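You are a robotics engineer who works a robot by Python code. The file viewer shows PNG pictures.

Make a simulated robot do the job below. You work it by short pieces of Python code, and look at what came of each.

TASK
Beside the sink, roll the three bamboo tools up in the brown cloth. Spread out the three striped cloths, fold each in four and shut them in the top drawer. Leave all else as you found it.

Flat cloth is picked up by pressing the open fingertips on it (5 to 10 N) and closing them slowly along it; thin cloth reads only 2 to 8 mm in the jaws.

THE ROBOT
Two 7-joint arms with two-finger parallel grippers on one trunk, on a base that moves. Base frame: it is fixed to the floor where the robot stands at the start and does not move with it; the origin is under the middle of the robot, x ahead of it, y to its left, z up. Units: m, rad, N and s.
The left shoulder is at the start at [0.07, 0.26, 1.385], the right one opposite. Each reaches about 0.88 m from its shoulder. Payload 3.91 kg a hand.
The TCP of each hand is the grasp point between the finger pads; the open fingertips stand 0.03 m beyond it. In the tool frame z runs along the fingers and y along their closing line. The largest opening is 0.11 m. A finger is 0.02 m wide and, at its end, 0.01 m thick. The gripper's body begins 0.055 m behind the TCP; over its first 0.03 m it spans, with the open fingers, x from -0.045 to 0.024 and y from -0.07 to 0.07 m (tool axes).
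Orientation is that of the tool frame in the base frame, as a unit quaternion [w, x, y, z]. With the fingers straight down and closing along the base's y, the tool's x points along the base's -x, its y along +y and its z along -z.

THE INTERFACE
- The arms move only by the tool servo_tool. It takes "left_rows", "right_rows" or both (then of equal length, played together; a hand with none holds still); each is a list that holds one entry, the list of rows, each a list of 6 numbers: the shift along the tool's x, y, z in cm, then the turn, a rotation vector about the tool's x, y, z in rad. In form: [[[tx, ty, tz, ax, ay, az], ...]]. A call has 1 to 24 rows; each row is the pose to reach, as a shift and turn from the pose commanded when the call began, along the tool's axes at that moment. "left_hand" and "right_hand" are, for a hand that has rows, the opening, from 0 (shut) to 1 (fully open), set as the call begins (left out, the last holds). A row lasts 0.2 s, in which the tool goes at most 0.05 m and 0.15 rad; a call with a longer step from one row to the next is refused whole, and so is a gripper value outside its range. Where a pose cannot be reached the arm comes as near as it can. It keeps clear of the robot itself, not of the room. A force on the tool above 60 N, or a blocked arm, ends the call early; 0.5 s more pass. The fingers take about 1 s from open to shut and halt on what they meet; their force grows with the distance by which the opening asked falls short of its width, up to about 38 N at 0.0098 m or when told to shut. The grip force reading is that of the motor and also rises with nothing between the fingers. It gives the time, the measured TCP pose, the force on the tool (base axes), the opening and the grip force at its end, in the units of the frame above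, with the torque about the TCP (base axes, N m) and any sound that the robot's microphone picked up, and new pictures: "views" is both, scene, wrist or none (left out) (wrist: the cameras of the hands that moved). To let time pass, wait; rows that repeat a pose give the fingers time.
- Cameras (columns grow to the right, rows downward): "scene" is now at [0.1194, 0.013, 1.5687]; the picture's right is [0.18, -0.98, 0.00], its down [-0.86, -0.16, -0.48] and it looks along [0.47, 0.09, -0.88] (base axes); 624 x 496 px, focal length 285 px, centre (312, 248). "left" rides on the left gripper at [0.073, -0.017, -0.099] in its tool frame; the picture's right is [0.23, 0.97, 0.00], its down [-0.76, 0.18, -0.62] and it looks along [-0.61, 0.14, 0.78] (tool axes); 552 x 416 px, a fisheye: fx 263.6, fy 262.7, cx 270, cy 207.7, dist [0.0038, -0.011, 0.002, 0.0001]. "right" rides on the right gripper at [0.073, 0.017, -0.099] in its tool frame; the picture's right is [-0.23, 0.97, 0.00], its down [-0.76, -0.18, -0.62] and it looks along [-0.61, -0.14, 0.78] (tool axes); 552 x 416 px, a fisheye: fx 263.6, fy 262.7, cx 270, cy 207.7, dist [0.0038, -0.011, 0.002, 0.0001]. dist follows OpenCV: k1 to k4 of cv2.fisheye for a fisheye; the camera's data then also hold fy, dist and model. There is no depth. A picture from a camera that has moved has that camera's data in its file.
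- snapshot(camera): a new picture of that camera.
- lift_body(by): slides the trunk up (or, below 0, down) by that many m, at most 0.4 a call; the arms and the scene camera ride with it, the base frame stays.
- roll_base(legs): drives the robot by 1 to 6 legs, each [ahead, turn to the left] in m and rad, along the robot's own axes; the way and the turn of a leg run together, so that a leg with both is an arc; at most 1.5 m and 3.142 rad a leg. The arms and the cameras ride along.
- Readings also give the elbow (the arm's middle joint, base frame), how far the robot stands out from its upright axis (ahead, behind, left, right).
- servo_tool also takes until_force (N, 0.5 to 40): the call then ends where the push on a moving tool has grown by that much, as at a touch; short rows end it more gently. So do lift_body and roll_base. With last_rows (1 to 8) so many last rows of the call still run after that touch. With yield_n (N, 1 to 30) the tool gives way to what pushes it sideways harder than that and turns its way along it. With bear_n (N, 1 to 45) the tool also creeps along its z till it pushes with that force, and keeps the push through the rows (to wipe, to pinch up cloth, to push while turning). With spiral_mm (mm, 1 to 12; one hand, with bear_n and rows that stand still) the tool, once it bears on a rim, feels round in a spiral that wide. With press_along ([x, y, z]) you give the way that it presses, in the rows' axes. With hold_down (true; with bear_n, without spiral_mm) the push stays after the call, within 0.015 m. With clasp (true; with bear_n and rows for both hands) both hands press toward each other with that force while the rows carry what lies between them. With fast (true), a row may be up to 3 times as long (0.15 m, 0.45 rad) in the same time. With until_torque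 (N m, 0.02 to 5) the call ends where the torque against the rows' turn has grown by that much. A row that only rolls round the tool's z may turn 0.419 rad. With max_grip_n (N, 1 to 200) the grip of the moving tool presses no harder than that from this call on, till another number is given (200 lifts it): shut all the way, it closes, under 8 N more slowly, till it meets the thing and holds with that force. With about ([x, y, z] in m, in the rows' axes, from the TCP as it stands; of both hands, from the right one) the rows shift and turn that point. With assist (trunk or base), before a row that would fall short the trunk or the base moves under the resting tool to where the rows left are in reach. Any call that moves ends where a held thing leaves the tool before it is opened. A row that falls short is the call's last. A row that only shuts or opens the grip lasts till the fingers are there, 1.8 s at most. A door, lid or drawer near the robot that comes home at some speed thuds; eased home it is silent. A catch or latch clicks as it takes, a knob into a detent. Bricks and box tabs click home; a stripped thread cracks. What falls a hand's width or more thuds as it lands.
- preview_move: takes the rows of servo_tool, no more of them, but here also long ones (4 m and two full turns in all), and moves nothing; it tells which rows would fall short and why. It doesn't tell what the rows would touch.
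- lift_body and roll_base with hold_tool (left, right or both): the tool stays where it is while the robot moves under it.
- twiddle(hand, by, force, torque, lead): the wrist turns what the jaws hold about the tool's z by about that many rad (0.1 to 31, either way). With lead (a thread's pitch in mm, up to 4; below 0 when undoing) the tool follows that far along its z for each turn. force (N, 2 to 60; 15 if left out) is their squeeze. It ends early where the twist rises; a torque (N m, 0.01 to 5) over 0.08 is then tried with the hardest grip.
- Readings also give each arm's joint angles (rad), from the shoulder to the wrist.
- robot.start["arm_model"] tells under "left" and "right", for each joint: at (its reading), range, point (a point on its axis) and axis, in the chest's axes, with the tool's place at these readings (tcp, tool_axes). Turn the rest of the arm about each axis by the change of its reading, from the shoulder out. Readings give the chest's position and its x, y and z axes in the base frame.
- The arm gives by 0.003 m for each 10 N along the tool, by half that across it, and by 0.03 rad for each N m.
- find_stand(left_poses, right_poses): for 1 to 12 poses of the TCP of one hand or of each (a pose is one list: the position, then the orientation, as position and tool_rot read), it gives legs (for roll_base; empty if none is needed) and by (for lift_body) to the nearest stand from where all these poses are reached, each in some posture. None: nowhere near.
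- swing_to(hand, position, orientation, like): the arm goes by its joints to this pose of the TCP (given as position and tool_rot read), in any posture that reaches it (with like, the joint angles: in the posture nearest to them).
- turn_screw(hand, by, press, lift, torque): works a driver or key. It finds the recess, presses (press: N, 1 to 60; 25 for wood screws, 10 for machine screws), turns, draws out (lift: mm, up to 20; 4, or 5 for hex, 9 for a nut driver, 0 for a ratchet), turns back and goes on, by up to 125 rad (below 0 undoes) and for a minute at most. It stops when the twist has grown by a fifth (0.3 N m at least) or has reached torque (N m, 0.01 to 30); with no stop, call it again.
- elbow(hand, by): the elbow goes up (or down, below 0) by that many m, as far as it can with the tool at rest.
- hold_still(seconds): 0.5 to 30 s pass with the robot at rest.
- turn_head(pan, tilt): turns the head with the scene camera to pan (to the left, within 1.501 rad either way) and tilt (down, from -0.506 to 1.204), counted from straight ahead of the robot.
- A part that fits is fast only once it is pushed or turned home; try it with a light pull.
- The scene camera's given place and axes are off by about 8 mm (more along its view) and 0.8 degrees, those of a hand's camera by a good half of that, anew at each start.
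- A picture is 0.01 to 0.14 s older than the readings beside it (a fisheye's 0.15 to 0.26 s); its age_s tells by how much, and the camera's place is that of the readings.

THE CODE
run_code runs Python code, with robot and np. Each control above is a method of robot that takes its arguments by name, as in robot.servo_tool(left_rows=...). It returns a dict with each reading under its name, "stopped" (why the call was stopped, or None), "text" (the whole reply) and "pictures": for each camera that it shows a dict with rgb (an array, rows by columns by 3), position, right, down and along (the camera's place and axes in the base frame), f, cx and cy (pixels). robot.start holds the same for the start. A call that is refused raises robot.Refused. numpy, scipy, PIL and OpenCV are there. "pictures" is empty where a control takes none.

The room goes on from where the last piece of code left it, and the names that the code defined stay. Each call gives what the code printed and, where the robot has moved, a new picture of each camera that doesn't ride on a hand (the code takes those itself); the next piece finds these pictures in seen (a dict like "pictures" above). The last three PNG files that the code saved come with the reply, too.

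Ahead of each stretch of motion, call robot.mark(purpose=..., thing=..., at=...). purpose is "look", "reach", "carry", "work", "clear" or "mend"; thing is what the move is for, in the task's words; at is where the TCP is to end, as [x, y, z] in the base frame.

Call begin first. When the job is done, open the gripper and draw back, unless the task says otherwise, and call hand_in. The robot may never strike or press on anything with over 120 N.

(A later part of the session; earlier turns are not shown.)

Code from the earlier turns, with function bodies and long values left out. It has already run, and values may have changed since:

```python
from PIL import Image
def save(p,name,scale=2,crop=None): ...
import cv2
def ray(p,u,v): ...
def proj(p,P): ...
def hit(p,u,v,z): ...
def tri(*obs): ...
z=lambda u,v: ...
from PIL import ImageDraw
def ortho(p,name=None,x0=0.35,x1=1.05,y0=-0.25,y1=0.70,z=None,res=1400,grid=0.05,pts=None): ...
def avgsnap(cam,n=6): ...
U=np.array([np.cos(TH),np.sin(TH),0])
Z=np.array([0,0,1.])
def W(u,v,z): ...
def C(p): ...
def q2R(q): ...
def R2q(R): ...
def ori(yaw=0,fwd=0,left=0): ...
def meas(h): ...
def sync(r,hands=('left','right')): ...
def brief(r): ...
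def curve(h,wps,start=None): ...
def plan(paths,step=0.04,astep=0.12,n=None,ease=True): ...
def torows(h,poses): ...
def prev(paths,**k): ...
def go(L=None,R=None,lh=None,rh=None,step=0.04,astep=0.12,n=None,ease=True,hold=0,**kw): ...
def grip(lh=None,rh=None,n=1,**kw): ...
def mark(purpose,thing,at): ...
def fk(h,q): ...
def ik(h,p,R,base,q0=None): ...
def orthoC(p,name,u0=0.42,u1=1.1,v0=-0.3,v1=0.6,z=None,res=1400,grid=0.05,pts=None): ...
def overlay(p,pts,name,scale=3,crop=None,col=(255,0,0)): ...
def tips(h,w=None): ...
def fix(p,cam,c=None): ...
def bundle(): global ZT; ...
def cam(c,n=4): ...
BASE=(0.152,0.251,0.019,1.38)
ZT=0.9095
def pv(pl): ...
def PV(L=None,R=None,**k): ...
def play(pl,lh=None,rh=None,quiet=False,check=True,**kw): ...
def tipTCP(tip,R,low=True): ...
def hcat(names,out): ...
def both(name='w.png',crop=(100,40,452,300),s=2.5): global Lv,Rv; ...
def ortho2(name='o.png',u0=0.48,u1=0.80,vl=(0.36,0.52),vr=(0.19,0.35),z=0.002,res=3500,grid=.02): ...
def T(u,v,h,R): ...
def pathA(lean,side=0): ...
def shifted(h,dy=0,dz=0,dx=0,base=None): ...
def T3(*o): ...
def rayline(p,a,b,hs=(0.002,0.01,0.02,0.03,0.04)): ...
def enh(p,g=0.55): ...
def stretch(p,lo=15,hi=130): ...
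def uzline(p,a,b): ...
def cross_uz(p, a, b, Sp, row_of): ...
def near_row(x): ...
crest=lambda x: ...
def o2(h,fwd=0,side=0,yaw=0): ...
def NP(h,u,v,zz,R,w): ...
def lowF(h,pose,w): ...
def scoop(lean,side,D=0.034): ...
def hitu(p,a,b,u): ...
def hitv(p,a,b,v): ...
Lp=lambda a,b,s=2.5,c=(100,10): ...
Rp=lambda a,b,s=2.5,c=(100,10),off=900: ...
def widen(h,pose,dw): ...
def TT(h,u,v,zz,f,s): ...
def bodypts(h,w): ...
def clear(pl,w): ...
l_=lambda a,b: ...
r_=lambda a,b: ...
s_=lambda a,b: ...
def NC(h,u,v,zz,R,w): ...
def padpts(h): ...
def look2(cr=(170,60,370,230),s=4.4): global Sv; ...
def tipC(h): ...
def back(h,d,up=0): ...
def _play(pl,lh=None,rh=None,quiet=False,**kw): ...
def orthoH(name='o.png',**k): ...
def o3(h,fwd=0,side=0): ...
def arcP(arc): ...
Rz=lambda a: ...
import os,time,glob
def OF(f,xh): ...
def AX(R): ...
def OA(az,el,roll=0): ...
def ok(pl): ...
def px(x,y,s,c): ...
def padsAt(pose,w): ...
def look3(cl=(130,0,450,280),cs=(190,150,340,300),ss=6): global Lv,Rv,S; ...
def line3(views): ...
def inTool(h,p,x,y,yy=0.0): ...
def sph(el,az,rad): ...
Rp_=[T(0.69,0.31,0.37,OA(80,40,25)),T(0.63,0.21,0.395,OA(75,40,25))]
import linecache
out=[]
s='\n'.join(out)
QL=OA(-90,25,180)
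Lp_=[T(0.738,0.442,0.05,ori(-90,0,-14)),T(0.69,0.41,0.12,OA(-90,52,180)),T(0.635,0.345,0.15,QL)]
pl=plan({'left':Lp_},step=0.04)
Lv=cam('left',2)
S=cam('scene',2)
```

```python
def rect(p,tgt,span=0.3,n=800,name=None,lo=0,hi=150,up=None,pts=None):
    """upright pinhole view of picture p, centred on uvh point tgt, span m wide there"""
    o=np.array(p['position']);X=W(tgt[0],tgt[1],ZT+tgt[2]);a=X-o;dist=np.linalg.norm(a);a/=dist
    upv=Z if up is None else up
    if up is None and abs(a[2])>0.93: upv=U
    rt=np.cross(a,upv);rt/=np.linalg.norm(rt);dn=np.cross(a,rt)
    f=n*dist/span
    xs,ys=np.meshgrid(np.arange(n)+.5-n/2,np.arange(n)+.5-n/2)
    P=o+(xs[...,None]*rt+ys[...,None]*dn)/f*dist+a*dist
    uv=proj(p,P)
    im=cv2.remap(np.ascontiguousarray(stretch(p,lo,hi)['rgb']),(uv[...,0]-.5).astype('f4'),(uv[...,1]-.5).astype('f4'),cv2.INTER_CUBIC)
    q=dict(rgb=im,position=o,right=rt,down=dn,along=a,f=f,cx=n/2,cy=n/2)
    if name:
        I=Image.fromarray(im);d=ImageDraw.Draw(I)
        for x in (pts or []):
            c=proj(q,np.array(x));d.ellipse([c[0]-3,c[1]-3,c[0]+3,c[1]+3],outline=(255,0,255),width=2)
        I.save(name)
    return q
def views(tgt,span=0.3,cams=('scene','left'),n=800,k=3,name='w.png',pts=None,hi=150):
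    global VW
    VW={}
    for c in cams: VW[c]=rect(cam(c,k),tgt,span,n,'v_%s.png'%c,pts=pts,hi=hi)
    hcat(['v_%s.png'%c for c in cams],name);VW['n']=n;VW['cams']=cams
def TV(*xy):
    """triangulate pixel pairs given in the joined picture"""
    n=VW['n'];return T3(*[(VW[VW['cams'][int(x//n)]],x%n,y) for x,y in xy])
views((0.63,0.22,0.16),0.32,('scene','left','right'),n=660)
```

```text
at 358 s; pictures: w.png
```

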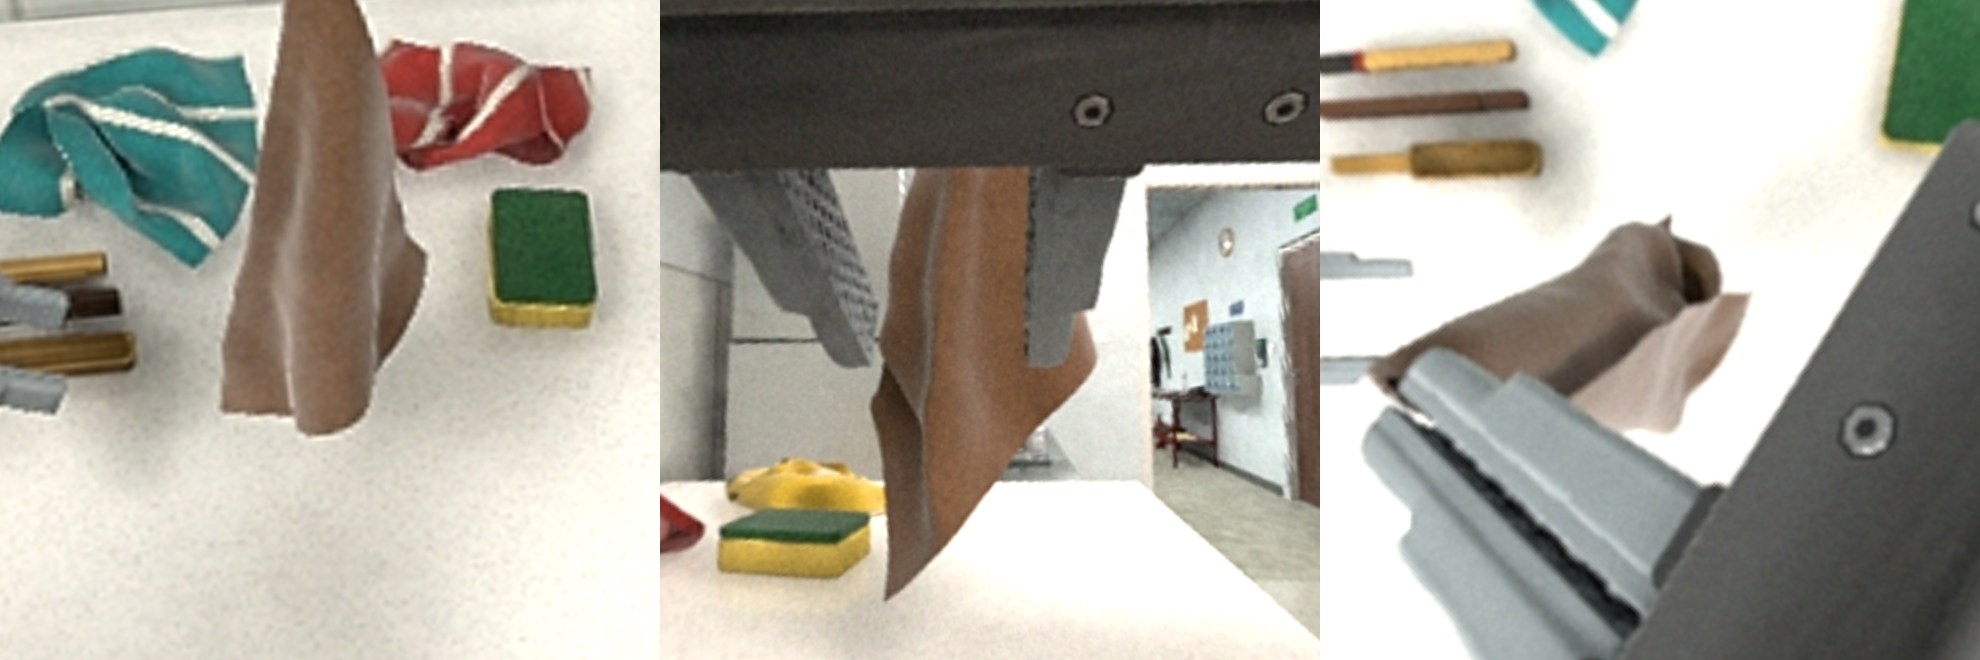

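```python
print('bottom',TV((222,410),(888,598)))
print('right corner',TV((426,258),(1748,294)))
print('spike',TV((872,400),(1668,218)))
print('near fold',TV((325,432),(1096,355),(1655,432)))
views((0.64,0.20,0.15),0.18,('scene','left','right'),n=660,k=5)
```

```text
bottom (array([0.6633, 0.278 , 0.0535]), [0.0032, 0.0032])
right corner (array([0.6484, 0.1713, 0.1861]), [0.0005, 0.0005])
spike (array([0.687 , 0.2177, 0.1259]), [0.0008, 0.0008])
near fold (array([0.5789, 0.2238, 0.1477]), [0.0039, 0.0007, 0.0041])
at 358 s; pictures: w.png
```

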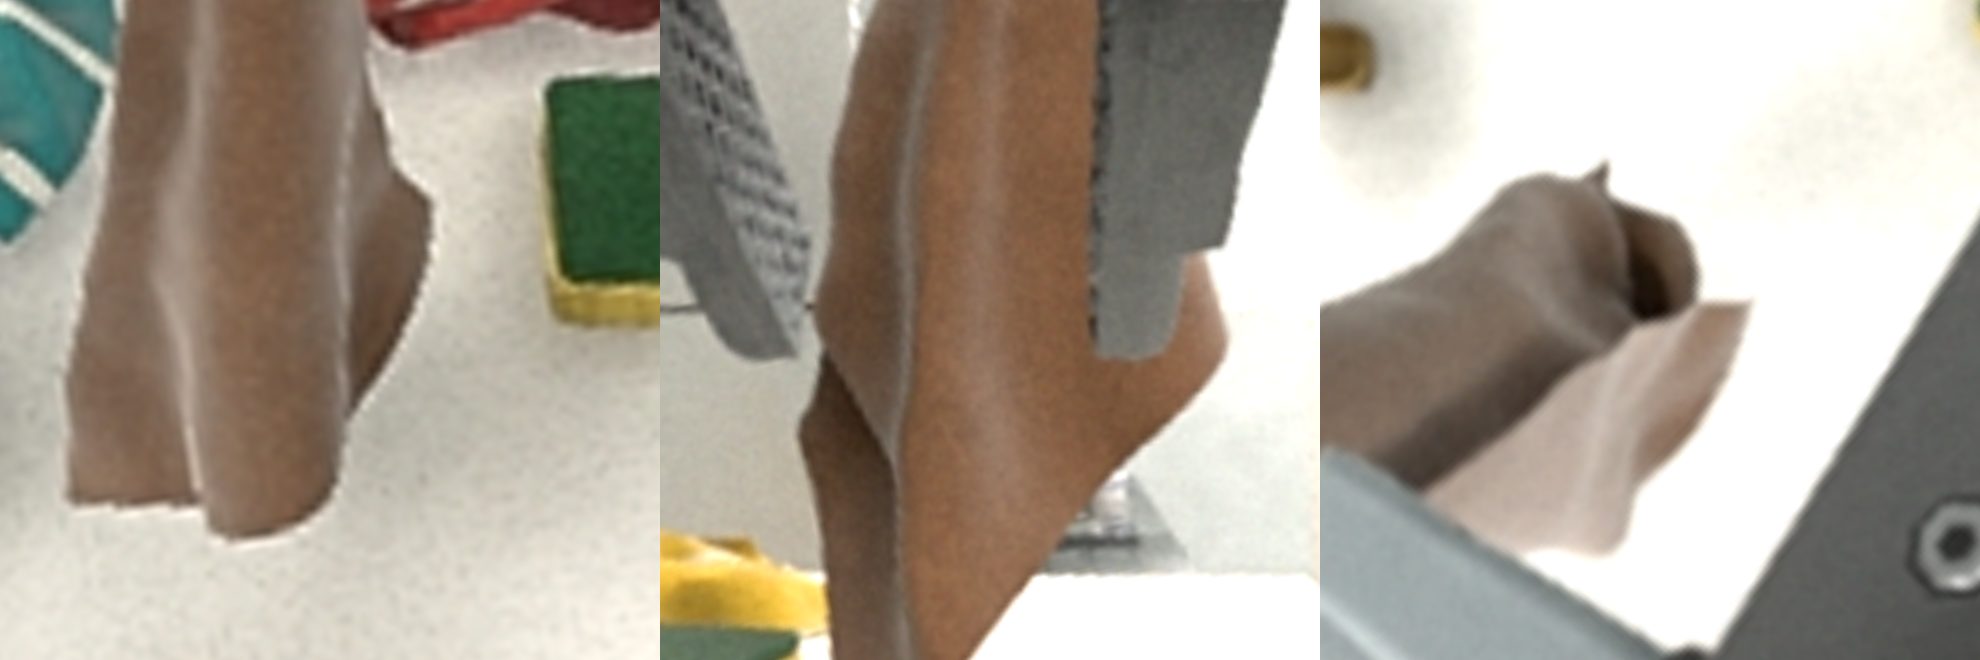

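```python
for el,ro,az in [(62,-65,90),(58,-70,90),(66,-75,80)]:
    Rp_=[T(0.63,0.205,0.385,OA(az,el,ro))]
    pl=plan({'right':Rp_},step=0.03,astep=0.12);t=ok(pl);print(el,ro,t,len(pl['right']))
    if t=='OK':break
r=play(pl)
time.sleep(2)
views((0.63,0.22,0.16),0.30,('scene','left','right'),n=660)
```

```text
62 -65 OK 17
t=362.3 stop=None
  l uvz=[0.6352 0.3738 1.0729] F=[-1.1 -0.5  0.1] w=0.0399 g=0.1 q=[ 1.16  0.82 -1.59  1.79 -0.42  0.39  0.93]
  r uvz=[0.6293 0.1905 1.3215] F=[ 0.6  0.1 -0.3] w=0.0015 g=24.3 q=[ 1.92  0.51 -1.44  1.93 -1.23  0.41 -2.64]
  right joints allow a turn about the tool's z of: [5.585, -0.349]
at 366 s; pictures: scene, w.png
```

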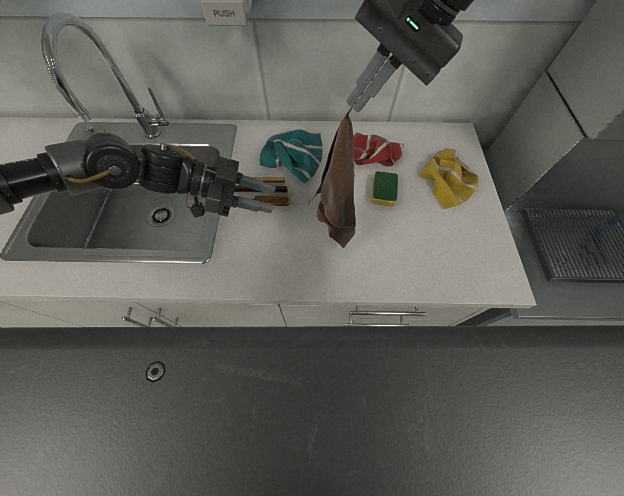

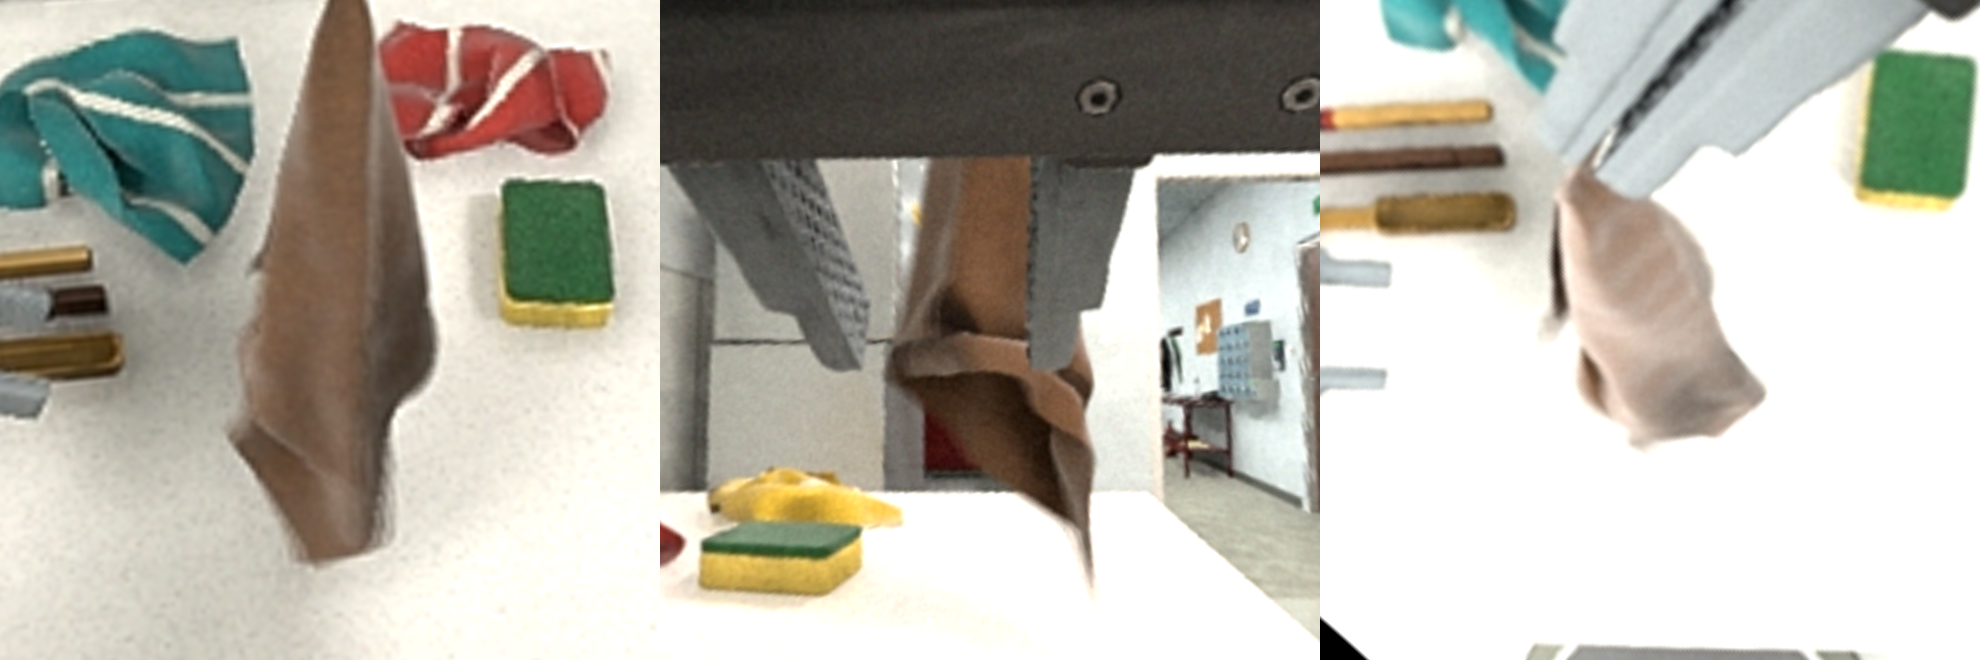

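```python
views((0.62,0.23,0.16),0.20,('scene','left','right'),n=660,k=2,hi=130)
```

```text
at 368 s; pictures: w.png
```

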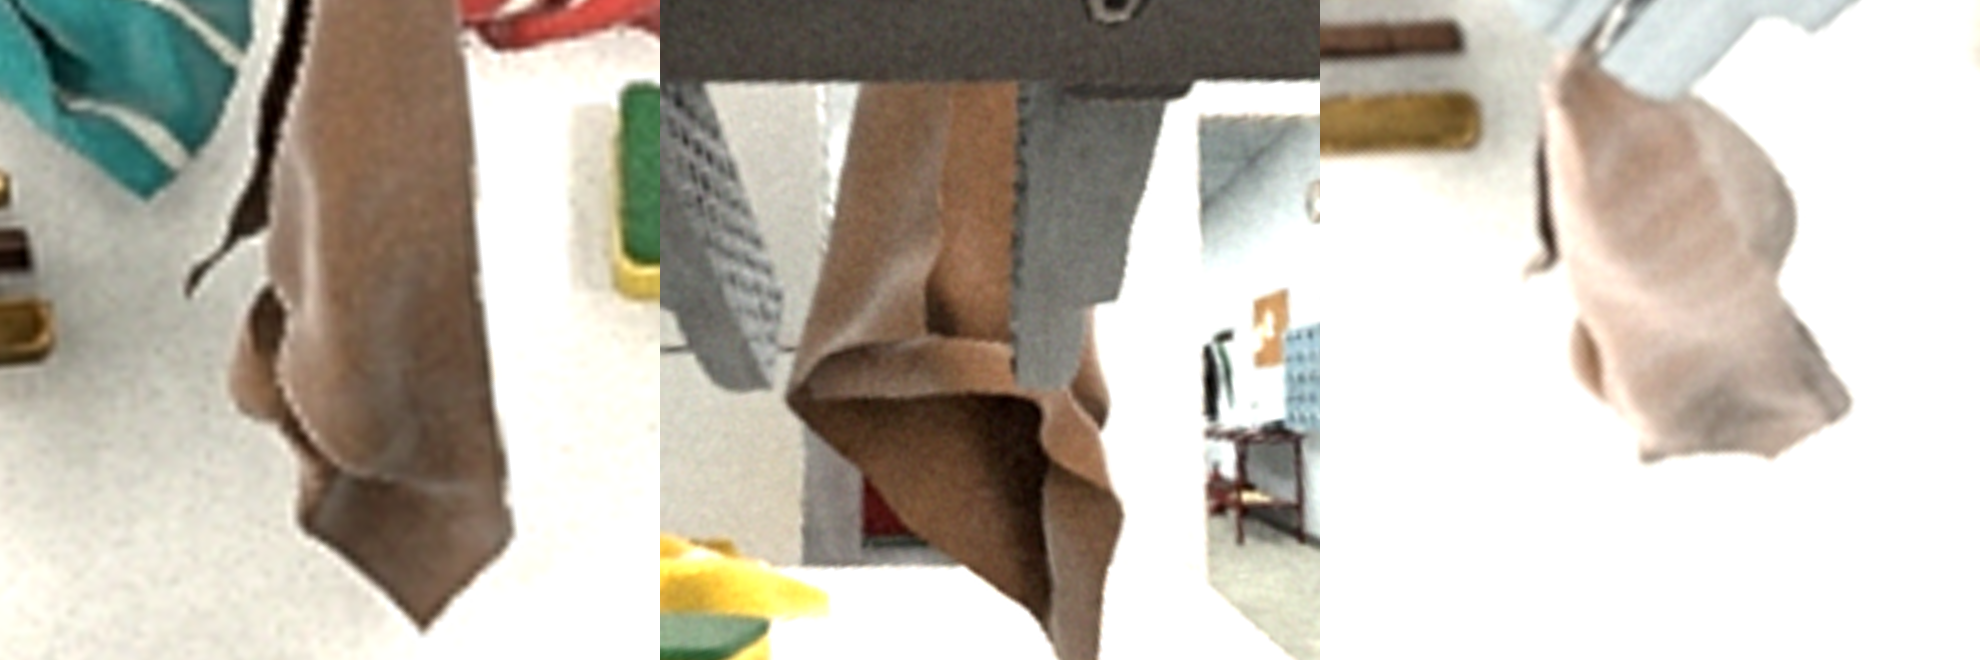

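```python
c=TV((188,296),(1525,274));print(c)
c2=TV((240,235),(1552,258));print(c2)
for k in VW['cams']: print(k,proj(VW[k],W(c[0][0],c[0][1],ZT+c[0][2])),proj(VW[k],W(c2[0][0],c2[0][1],ZT+c2[0][2])))
views(c[0],0.12,('scene','left','right'),n=660,k=4,hi=130)
```

```text
(array([0.6396, 0.2715, 0.1547]), [0.0012, 0.0012])
(array([0.6378, 0.2552, 0.1862]), [0.0003, 0.0003])
scene [191.50278453 297.67467797] [240.67294926 235.28447261]
left [252.62172719 339.35770765] [265.22028183 229.38195633]
right [201.18253308 272.76923859] [230.81221374 257.61176825]
at 368 s; pictures: w.png
```

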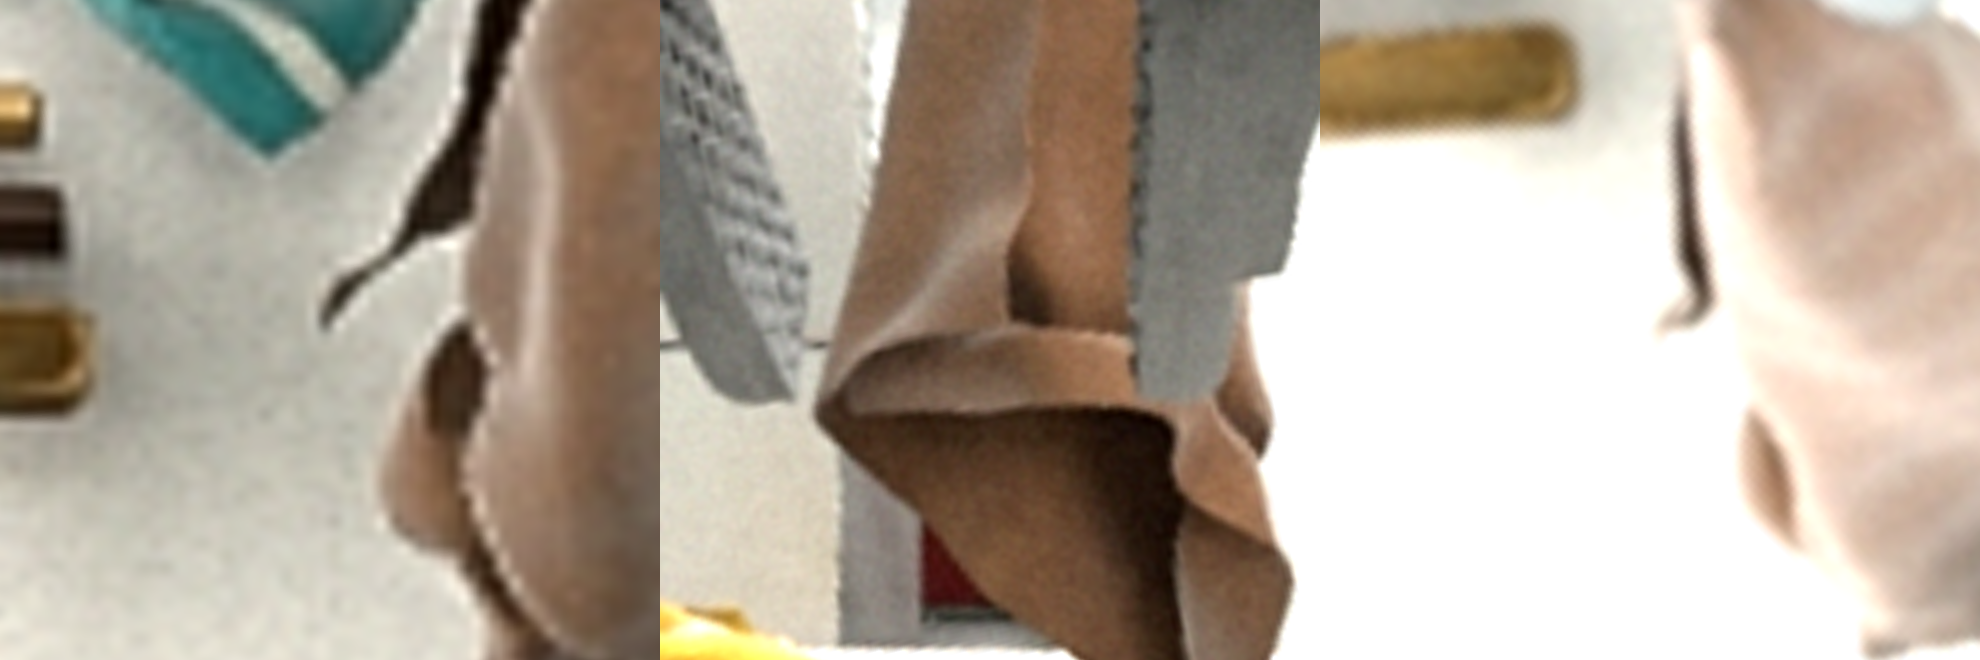

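```python
r=go(R=[T(0.63,0.21,0.385,OA(88,62,-20))],astep=0.09)
time.sleep(3)
print(r['time_s'])
```

```text
t=371.1 stop=None
  l uvz=[0.6354 0.3739 1.0727] F=[-0.9 -0.2  0.3] w=0.0399 g=0.1 q=[ 1.15  0.82 -1.6   1.79 -0.42  0.39  0.93]
  r uvz=[0.6291 0.1959 1.3211] F=[ 0.5  0.1 -0.3] w=0.0015 g=24.1 q=[ 1.92  0.5  -1.44  1.94 -1.22  0.39 -1.81]
  right joints allow a turn about the tool's z of: [4.712, -1.222]
371.1
at 371 s; pictures: scene
```

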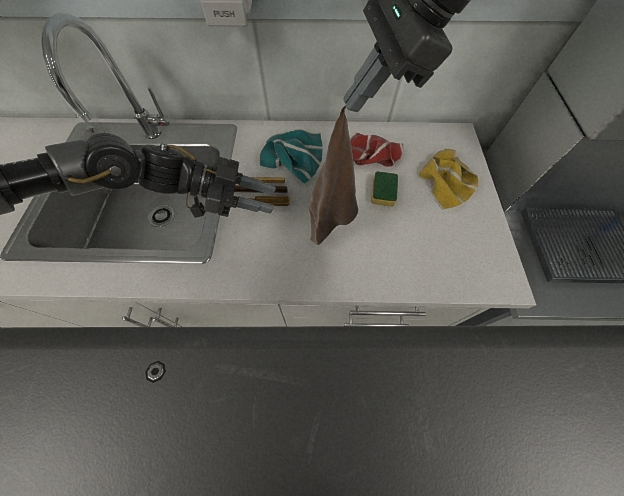

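```python
views((0.65,0.25,0.16),0.18,('scene','left','right'),n=660,k=3,hi=130)
```

```text
at 372 s; pictures: w.png
```

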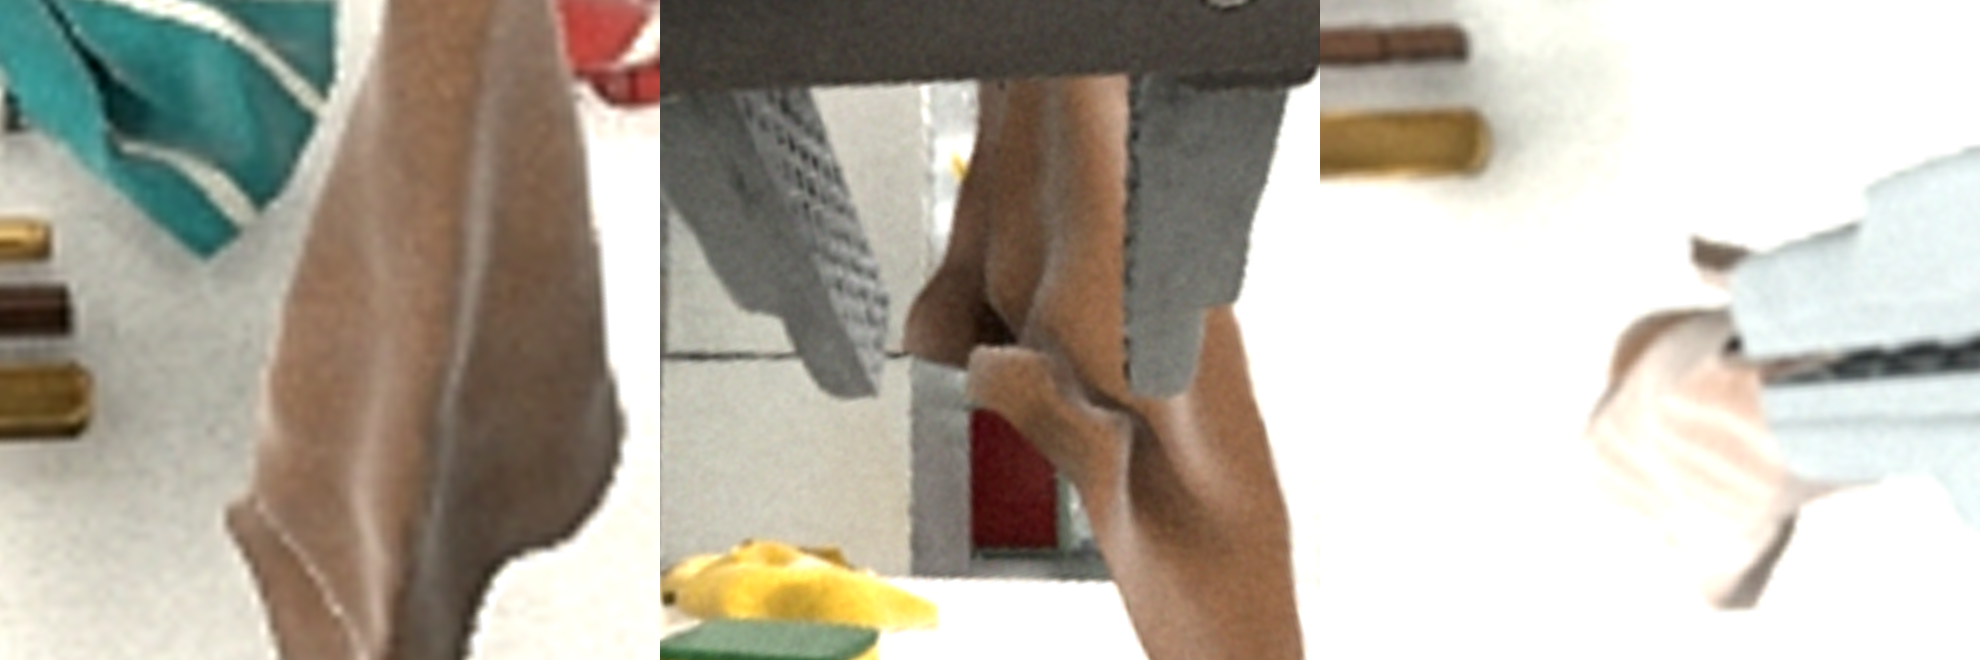

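```python
c=TV((907,355),(1692,238));print(c)
c2=TV((965,368),(1745,252));print(c2)
views(c[0],0.10,('left','right'),n=800,k=4,hi=140)
```

```text
(array([0.6758, 0.2388, 0.1539]), [0.0003, 0.0003])
(array([0.6667, 0.2234, 0.1514]), [0.0057, 0.0057])
at 372 s; pictures: w.png
```

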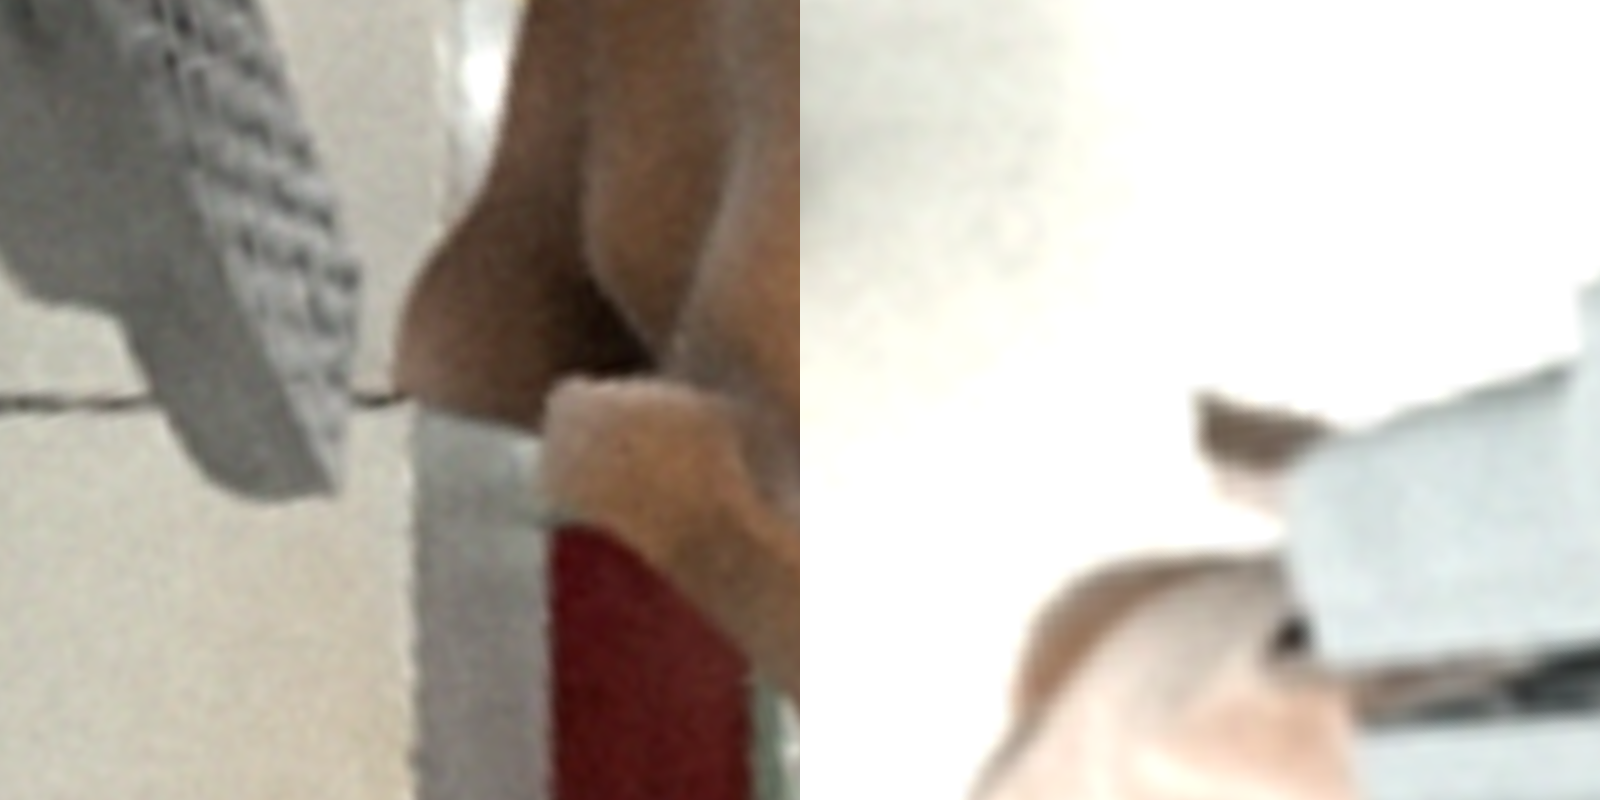

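```python
QL=OA(-99,22,180);f=AX(QL)[2]
g=np.array([0.6755,0.2225,0.1515])
mark('reach','corner of the brown cloth',T(*g,QL)[0])
r=go(L=[T(*(g-0.075*f),QL),T(*(g-0.035*f),QL),T(*g,QL)],lh=0.028,step=0.025)
views(g,0.10,('left','right'),n=700,k=2,hi=140,name='a.png')
r=grip(lh=0.0,n=1,check=False,max_grip_n=25)
views(g,0.10,('left','right'),n=700,k=2,hi=140)
```

```text
t=374.2 stop=None
  l uvz=[0.6801 0.2495 1.0723] F=[-0.9 -0.2  0.5] w=0.0277 g=0.0 q=[ 1.21  0.44 -1.61  1.44 -0.44  0.53  0.91]
  r uvz=[0.6296 0.1957 1.3213] F=[ 0.9  0.1 -0.3] w=0.0015 g=24.3 q=[ 1.92  0.5  -1.44  1.93 -1.22  0.39 -1.81]
  left joints allow a turn about the tool's z of: [4.363, -2.618]
t=376.2 stop=None
  l uvz=[0.6802 0.2496 1.0722] F=[-0.7 -0.1  0.1] w=0.0000 g=29.7 q=[ 1.2   0.44 -1.61  1.44 -0.45  0.54  0.91]
  r uvz=[0.6296 0.1957 1.3213] F=[ 0.6  0.1 -0.3] w=0.0015 g=24.0 q=[ 1.92  0.5  -1.44  1.93 -1.22  0.39 -1.81]
  left joints allow a turn about the tool's z of: [4.363, -2.618]
at 377 s; pictures: scene, a.png, w.png
```

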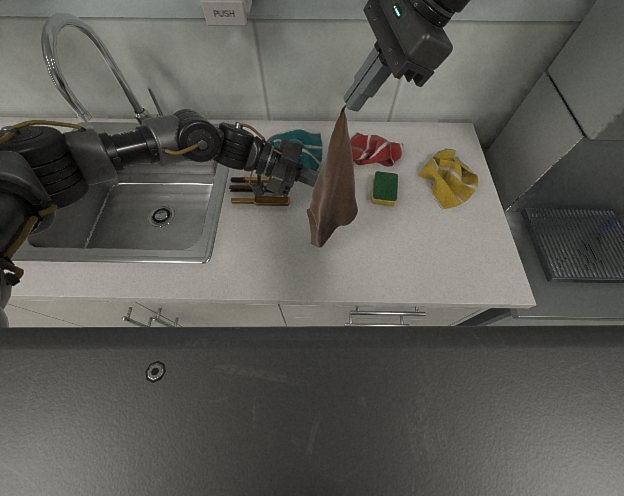

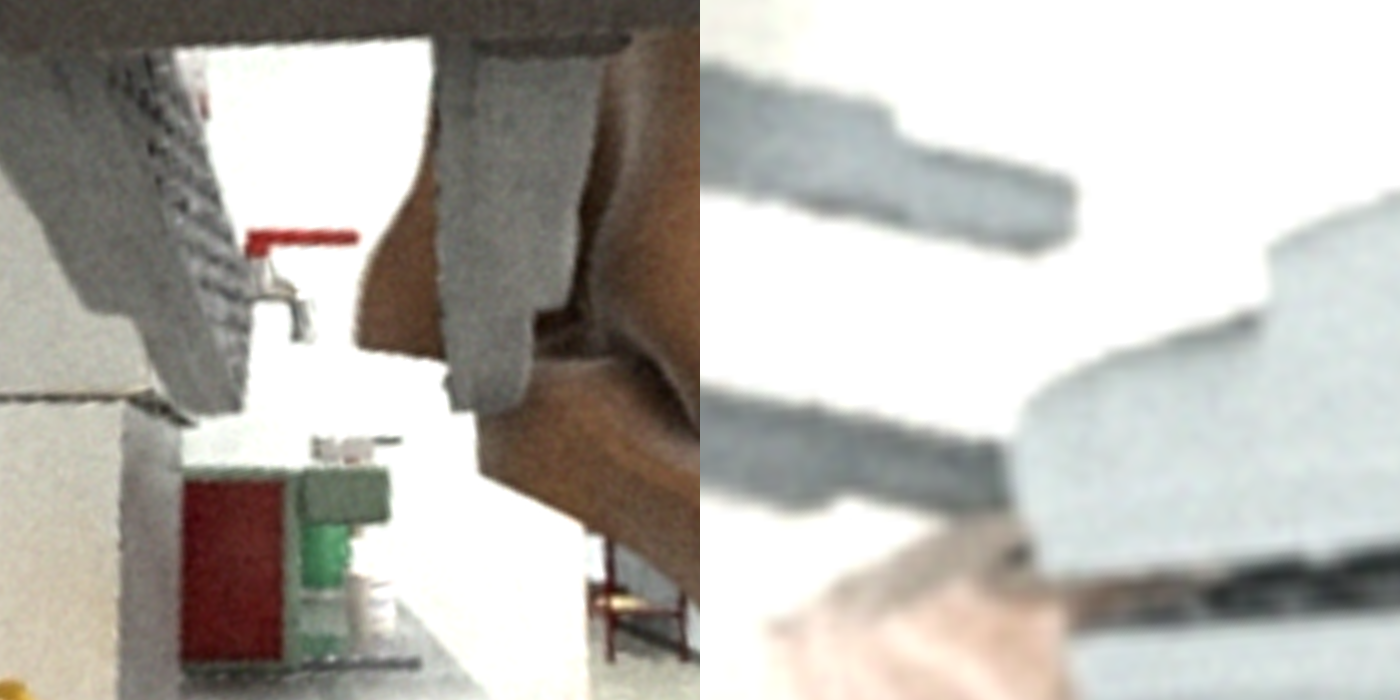

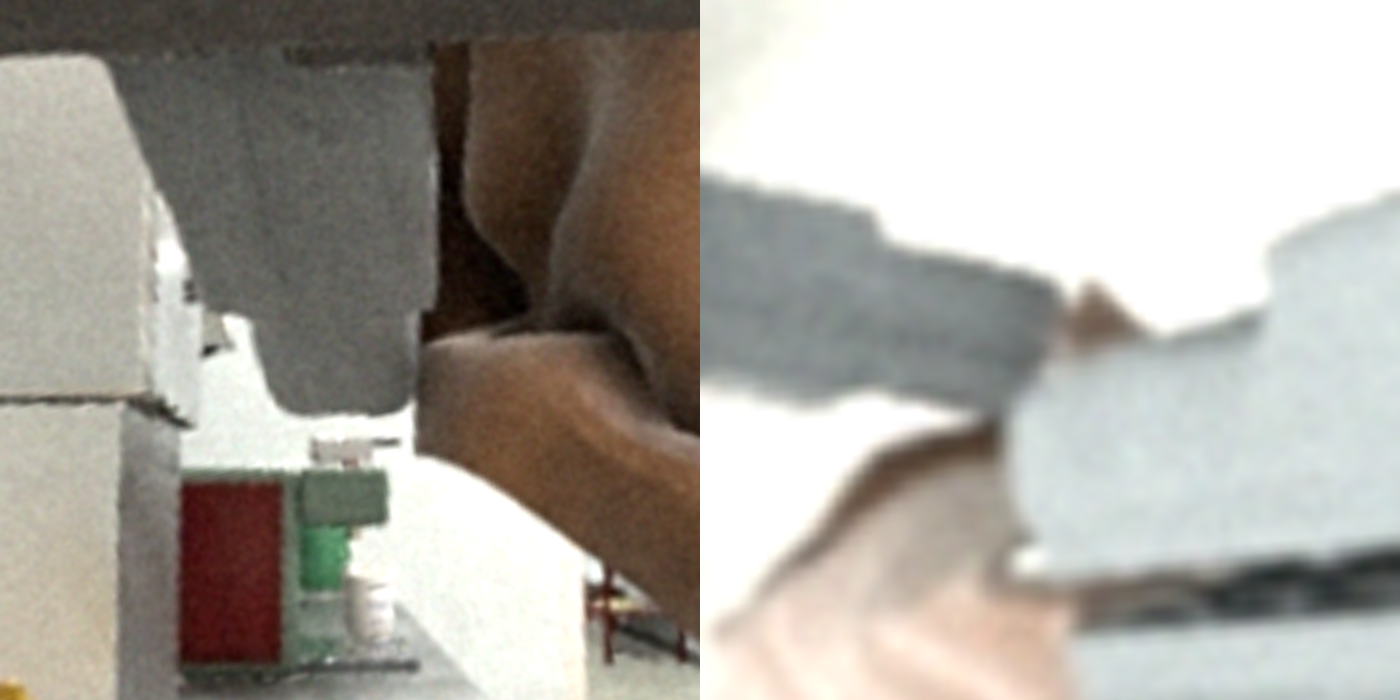

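```python
QL=OA(-114,15,180);f=AX(QL)[2]
mark('mend','corner of the brown cloth',T(0.68,0.225,0.162,QL)[0])
r=go(L=[T(0.695,0.262,0.168,QL)],lh=0.026,step=0.02)
time.sleep(3)
```

```text
t=377.7 stop=None
  l uvz=[0.7072 0.2885 1.0854] F=[-0.7 -0.5  0.3] w=0.0258 g=0.0 q=[ 1.3   0.32 -1.76  1.04 -0.5   1.13  0.72]
  r uvz=[0.6297 0.1954 1.3212] F=[ 0.6  0.1 -0.4] w=0.0015 g=24.5 q=[ 1.92  0.5  -1.44  1.93 -1.22  0.39 -1.81]
  left joints allow a turn about the tool's z of: [5.236, -3.142]
at 378 s; pictures: scene
```

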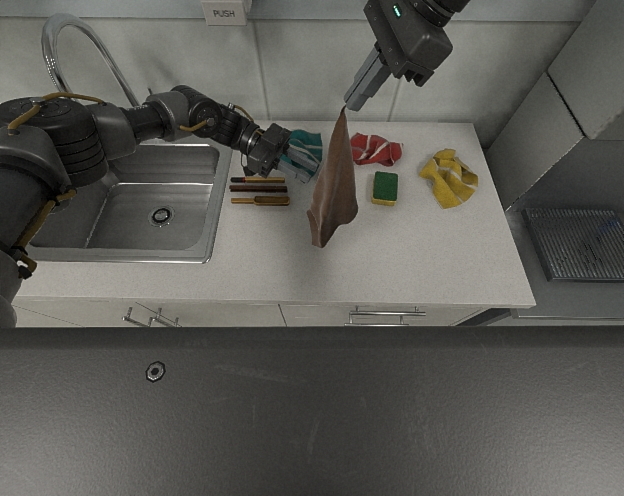

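```python
views((0.675,0.235,0.158),0.10,('left','right'),n=800,k=4,hi=140)
```

```text
at 378 s; pictures: w.png
```

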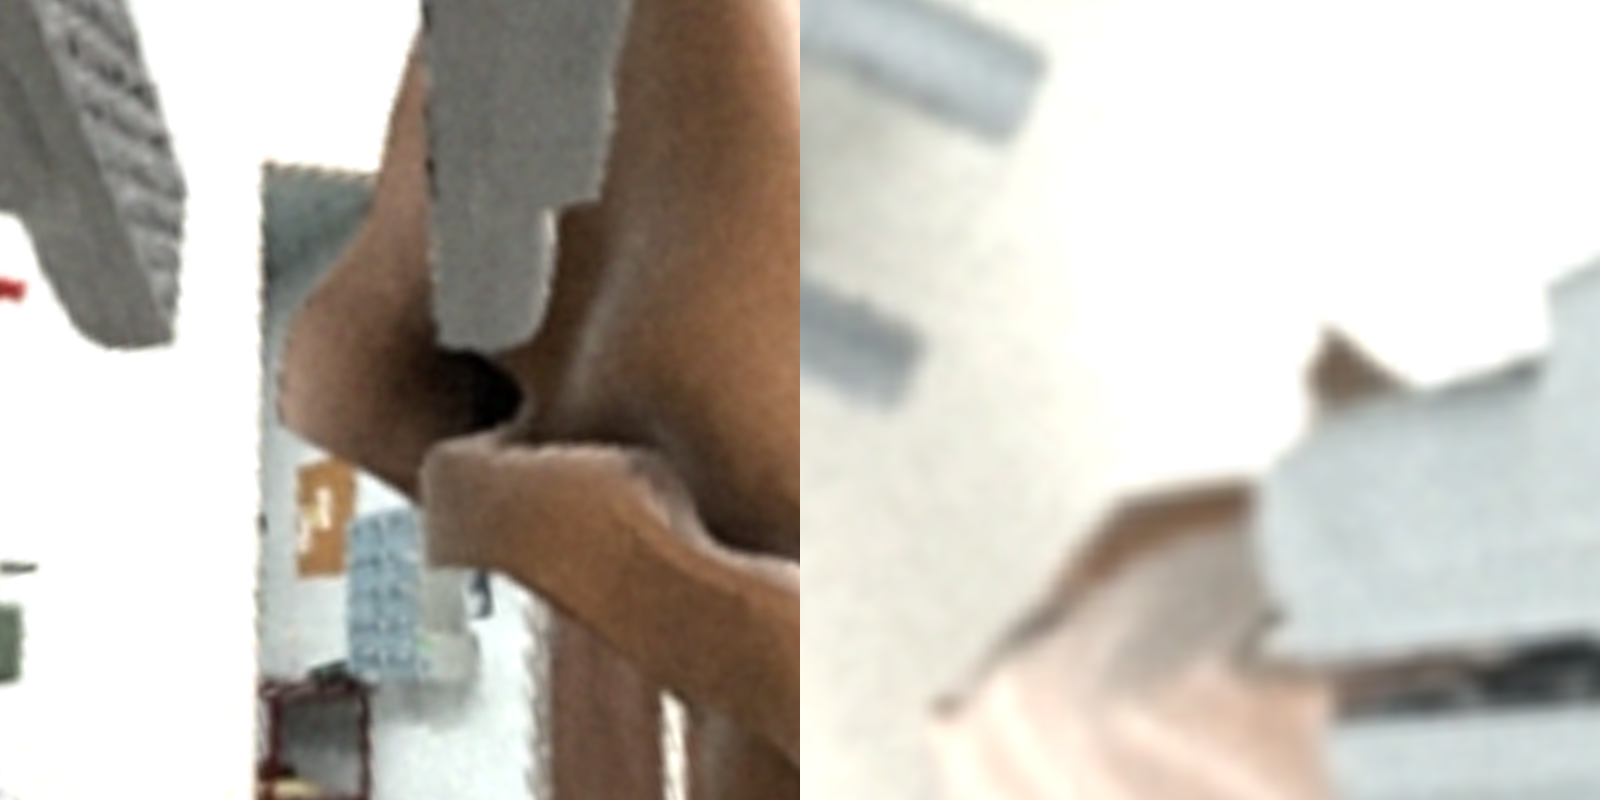

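```python
print('corner',TV((282,425),(1328,325)))
print('edge up',TV((288,325),(1312,375)))
print('lower edge',TV((415,500),(1415,388)))
print('band',TV((430,565),(1105,500)),TV((425,460),(1255,483)),TV((430,565),(1255,483)))
print(tipC('left'))
```

```text
corner (array([0.6851, 0.2189, 0.1562]), [0.0004, 0.0004])
edge up (array([0.6805, 0.2197, 0.1692]), [0.0044, 0.0044])
lower edge (array([0.671 , 0.2106, 0.1484]), [0.0072, 0.0072])
band (array([0.67  , 0.2467, 0.1368]), [0.0054, 0.0054]) (array([0.6669, 0.2278, 0.1513]), [0.0017, 0.0017]) (array([0.6676, 0.2287, 0.1377]), [0.0007, 0.0007])
[0.695 0.262 0.168]
at 378 s; pictures: none, as the robot has not moved
```

```python
r=go(R=[T(0.63,0.203,0.385,OA(88,62,-38))],astep=0.05)
time.sleep(3)
```

```text
t=380.4 stop=None
  l uvz=[0.7071 0.2881 1.085 ] F=[-0.6 -0.4  0.2] w=0.0258 g=0.0 q=[ 1.3   0.32 -1.77  1.04 -0.5   1.13  0.72]
  r uvz=[0.6298 0.1878 1.3211] F=[ 0.6  0.1 -0.3] w=0.0015 g=24.4 q=[ 1.93  0.52 -1.46  1.95 -1.21  0.4  -2.12]
  right joints allow a turn about the tool's z of: [5.061, -0.873]
at 380 s; pictures: scene
```

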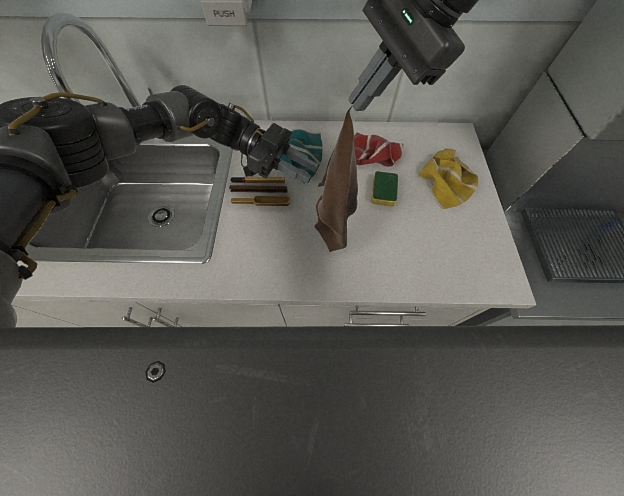

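```python
views((0.675,0.235,0.158),0.10,('left','right'),n=800,k=4,hi=140)
```

```text
at 383 s; pictures: w.png
```

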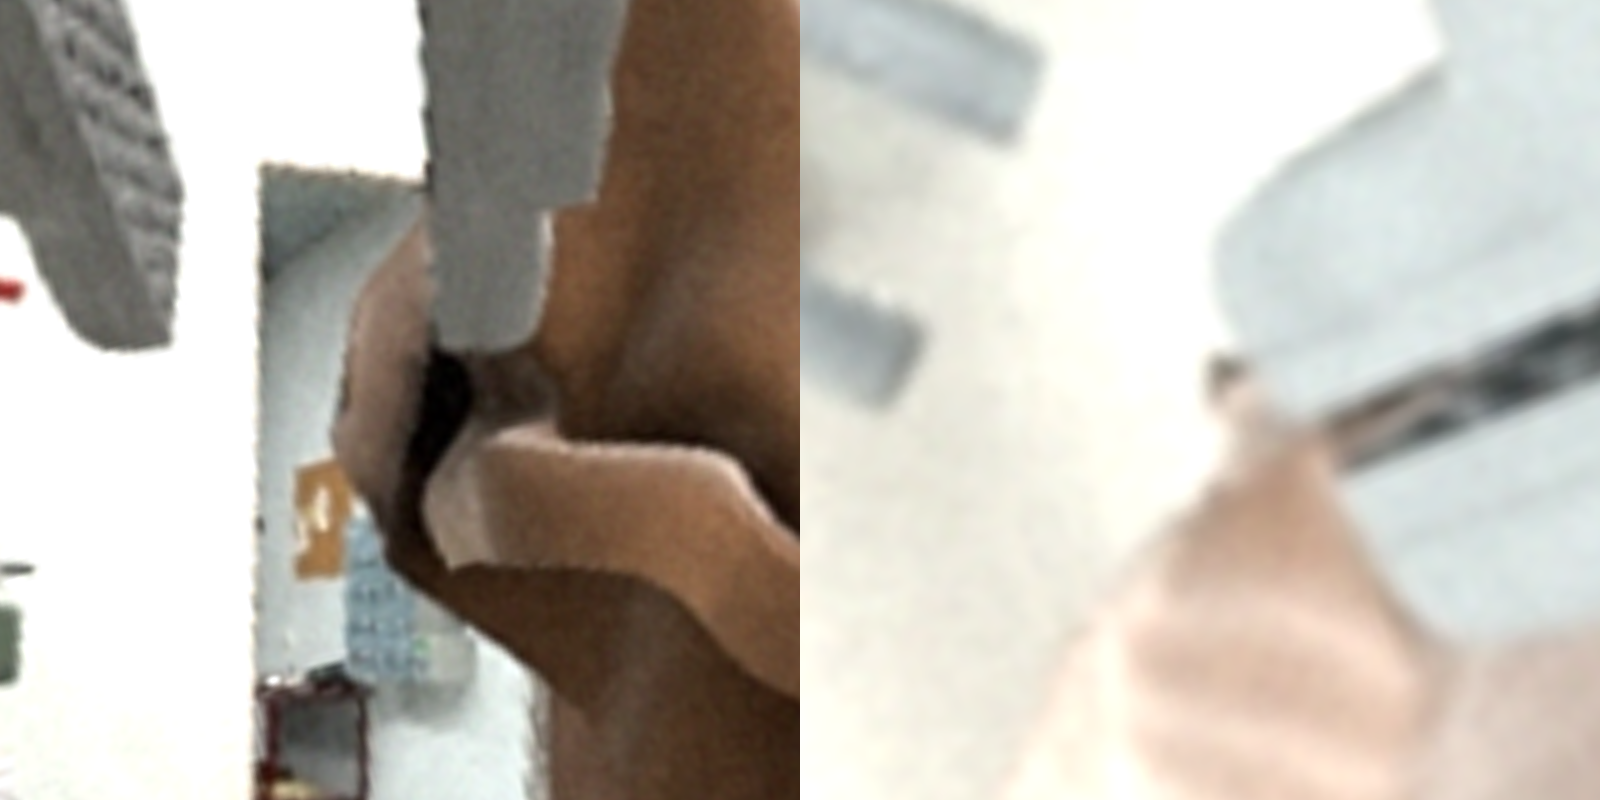

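```python
c=TV((335,440),(1208,362));print(c)
QL=OA(-114,10,180);f=AX(QL)[2];yy=AX(QL)[1];print(yy)
far=yy*np.sign(yy[0])
g=c[0]+0.016*f+0.003*far; g[2]=c[0][2]+0.005
print(g)
r=go(L=[T(*(g-0.025*f),QL),T(*g,QL)],lh=0.022,step=0.015)
views(g,0.10,('left','right','scene'),n=660,k=2,hi=140)
```

```text
(array([0.6822, 0.2342, 0.1525]), [0.0011, 0.0011])
[ 0.91 -0.41 -0.  ]
[0.67853 0.21857 0.1575 ]
t=384.2 stop=None
  l uvz=[0.691  0.2452 1.0724] F=[-0.6 -0.3  0.6] w=0.0220 g=0.1 q=[ 1.22  0.26 -1.7   1.02 -0.47  1.11  0.73]
  r uvz=[0.6296 0.1883 1.3215] F=[ 0.6  0.2 -0.3] w=0.0015 g=23.9 q=[ 1.93  0.52 -1.46  1.94 -1.21  0.4  -2.13]
  left joints allow a turn about the tool's z of: [5.236, -3.142]
at 384 s; pictures: scene, w.png
```

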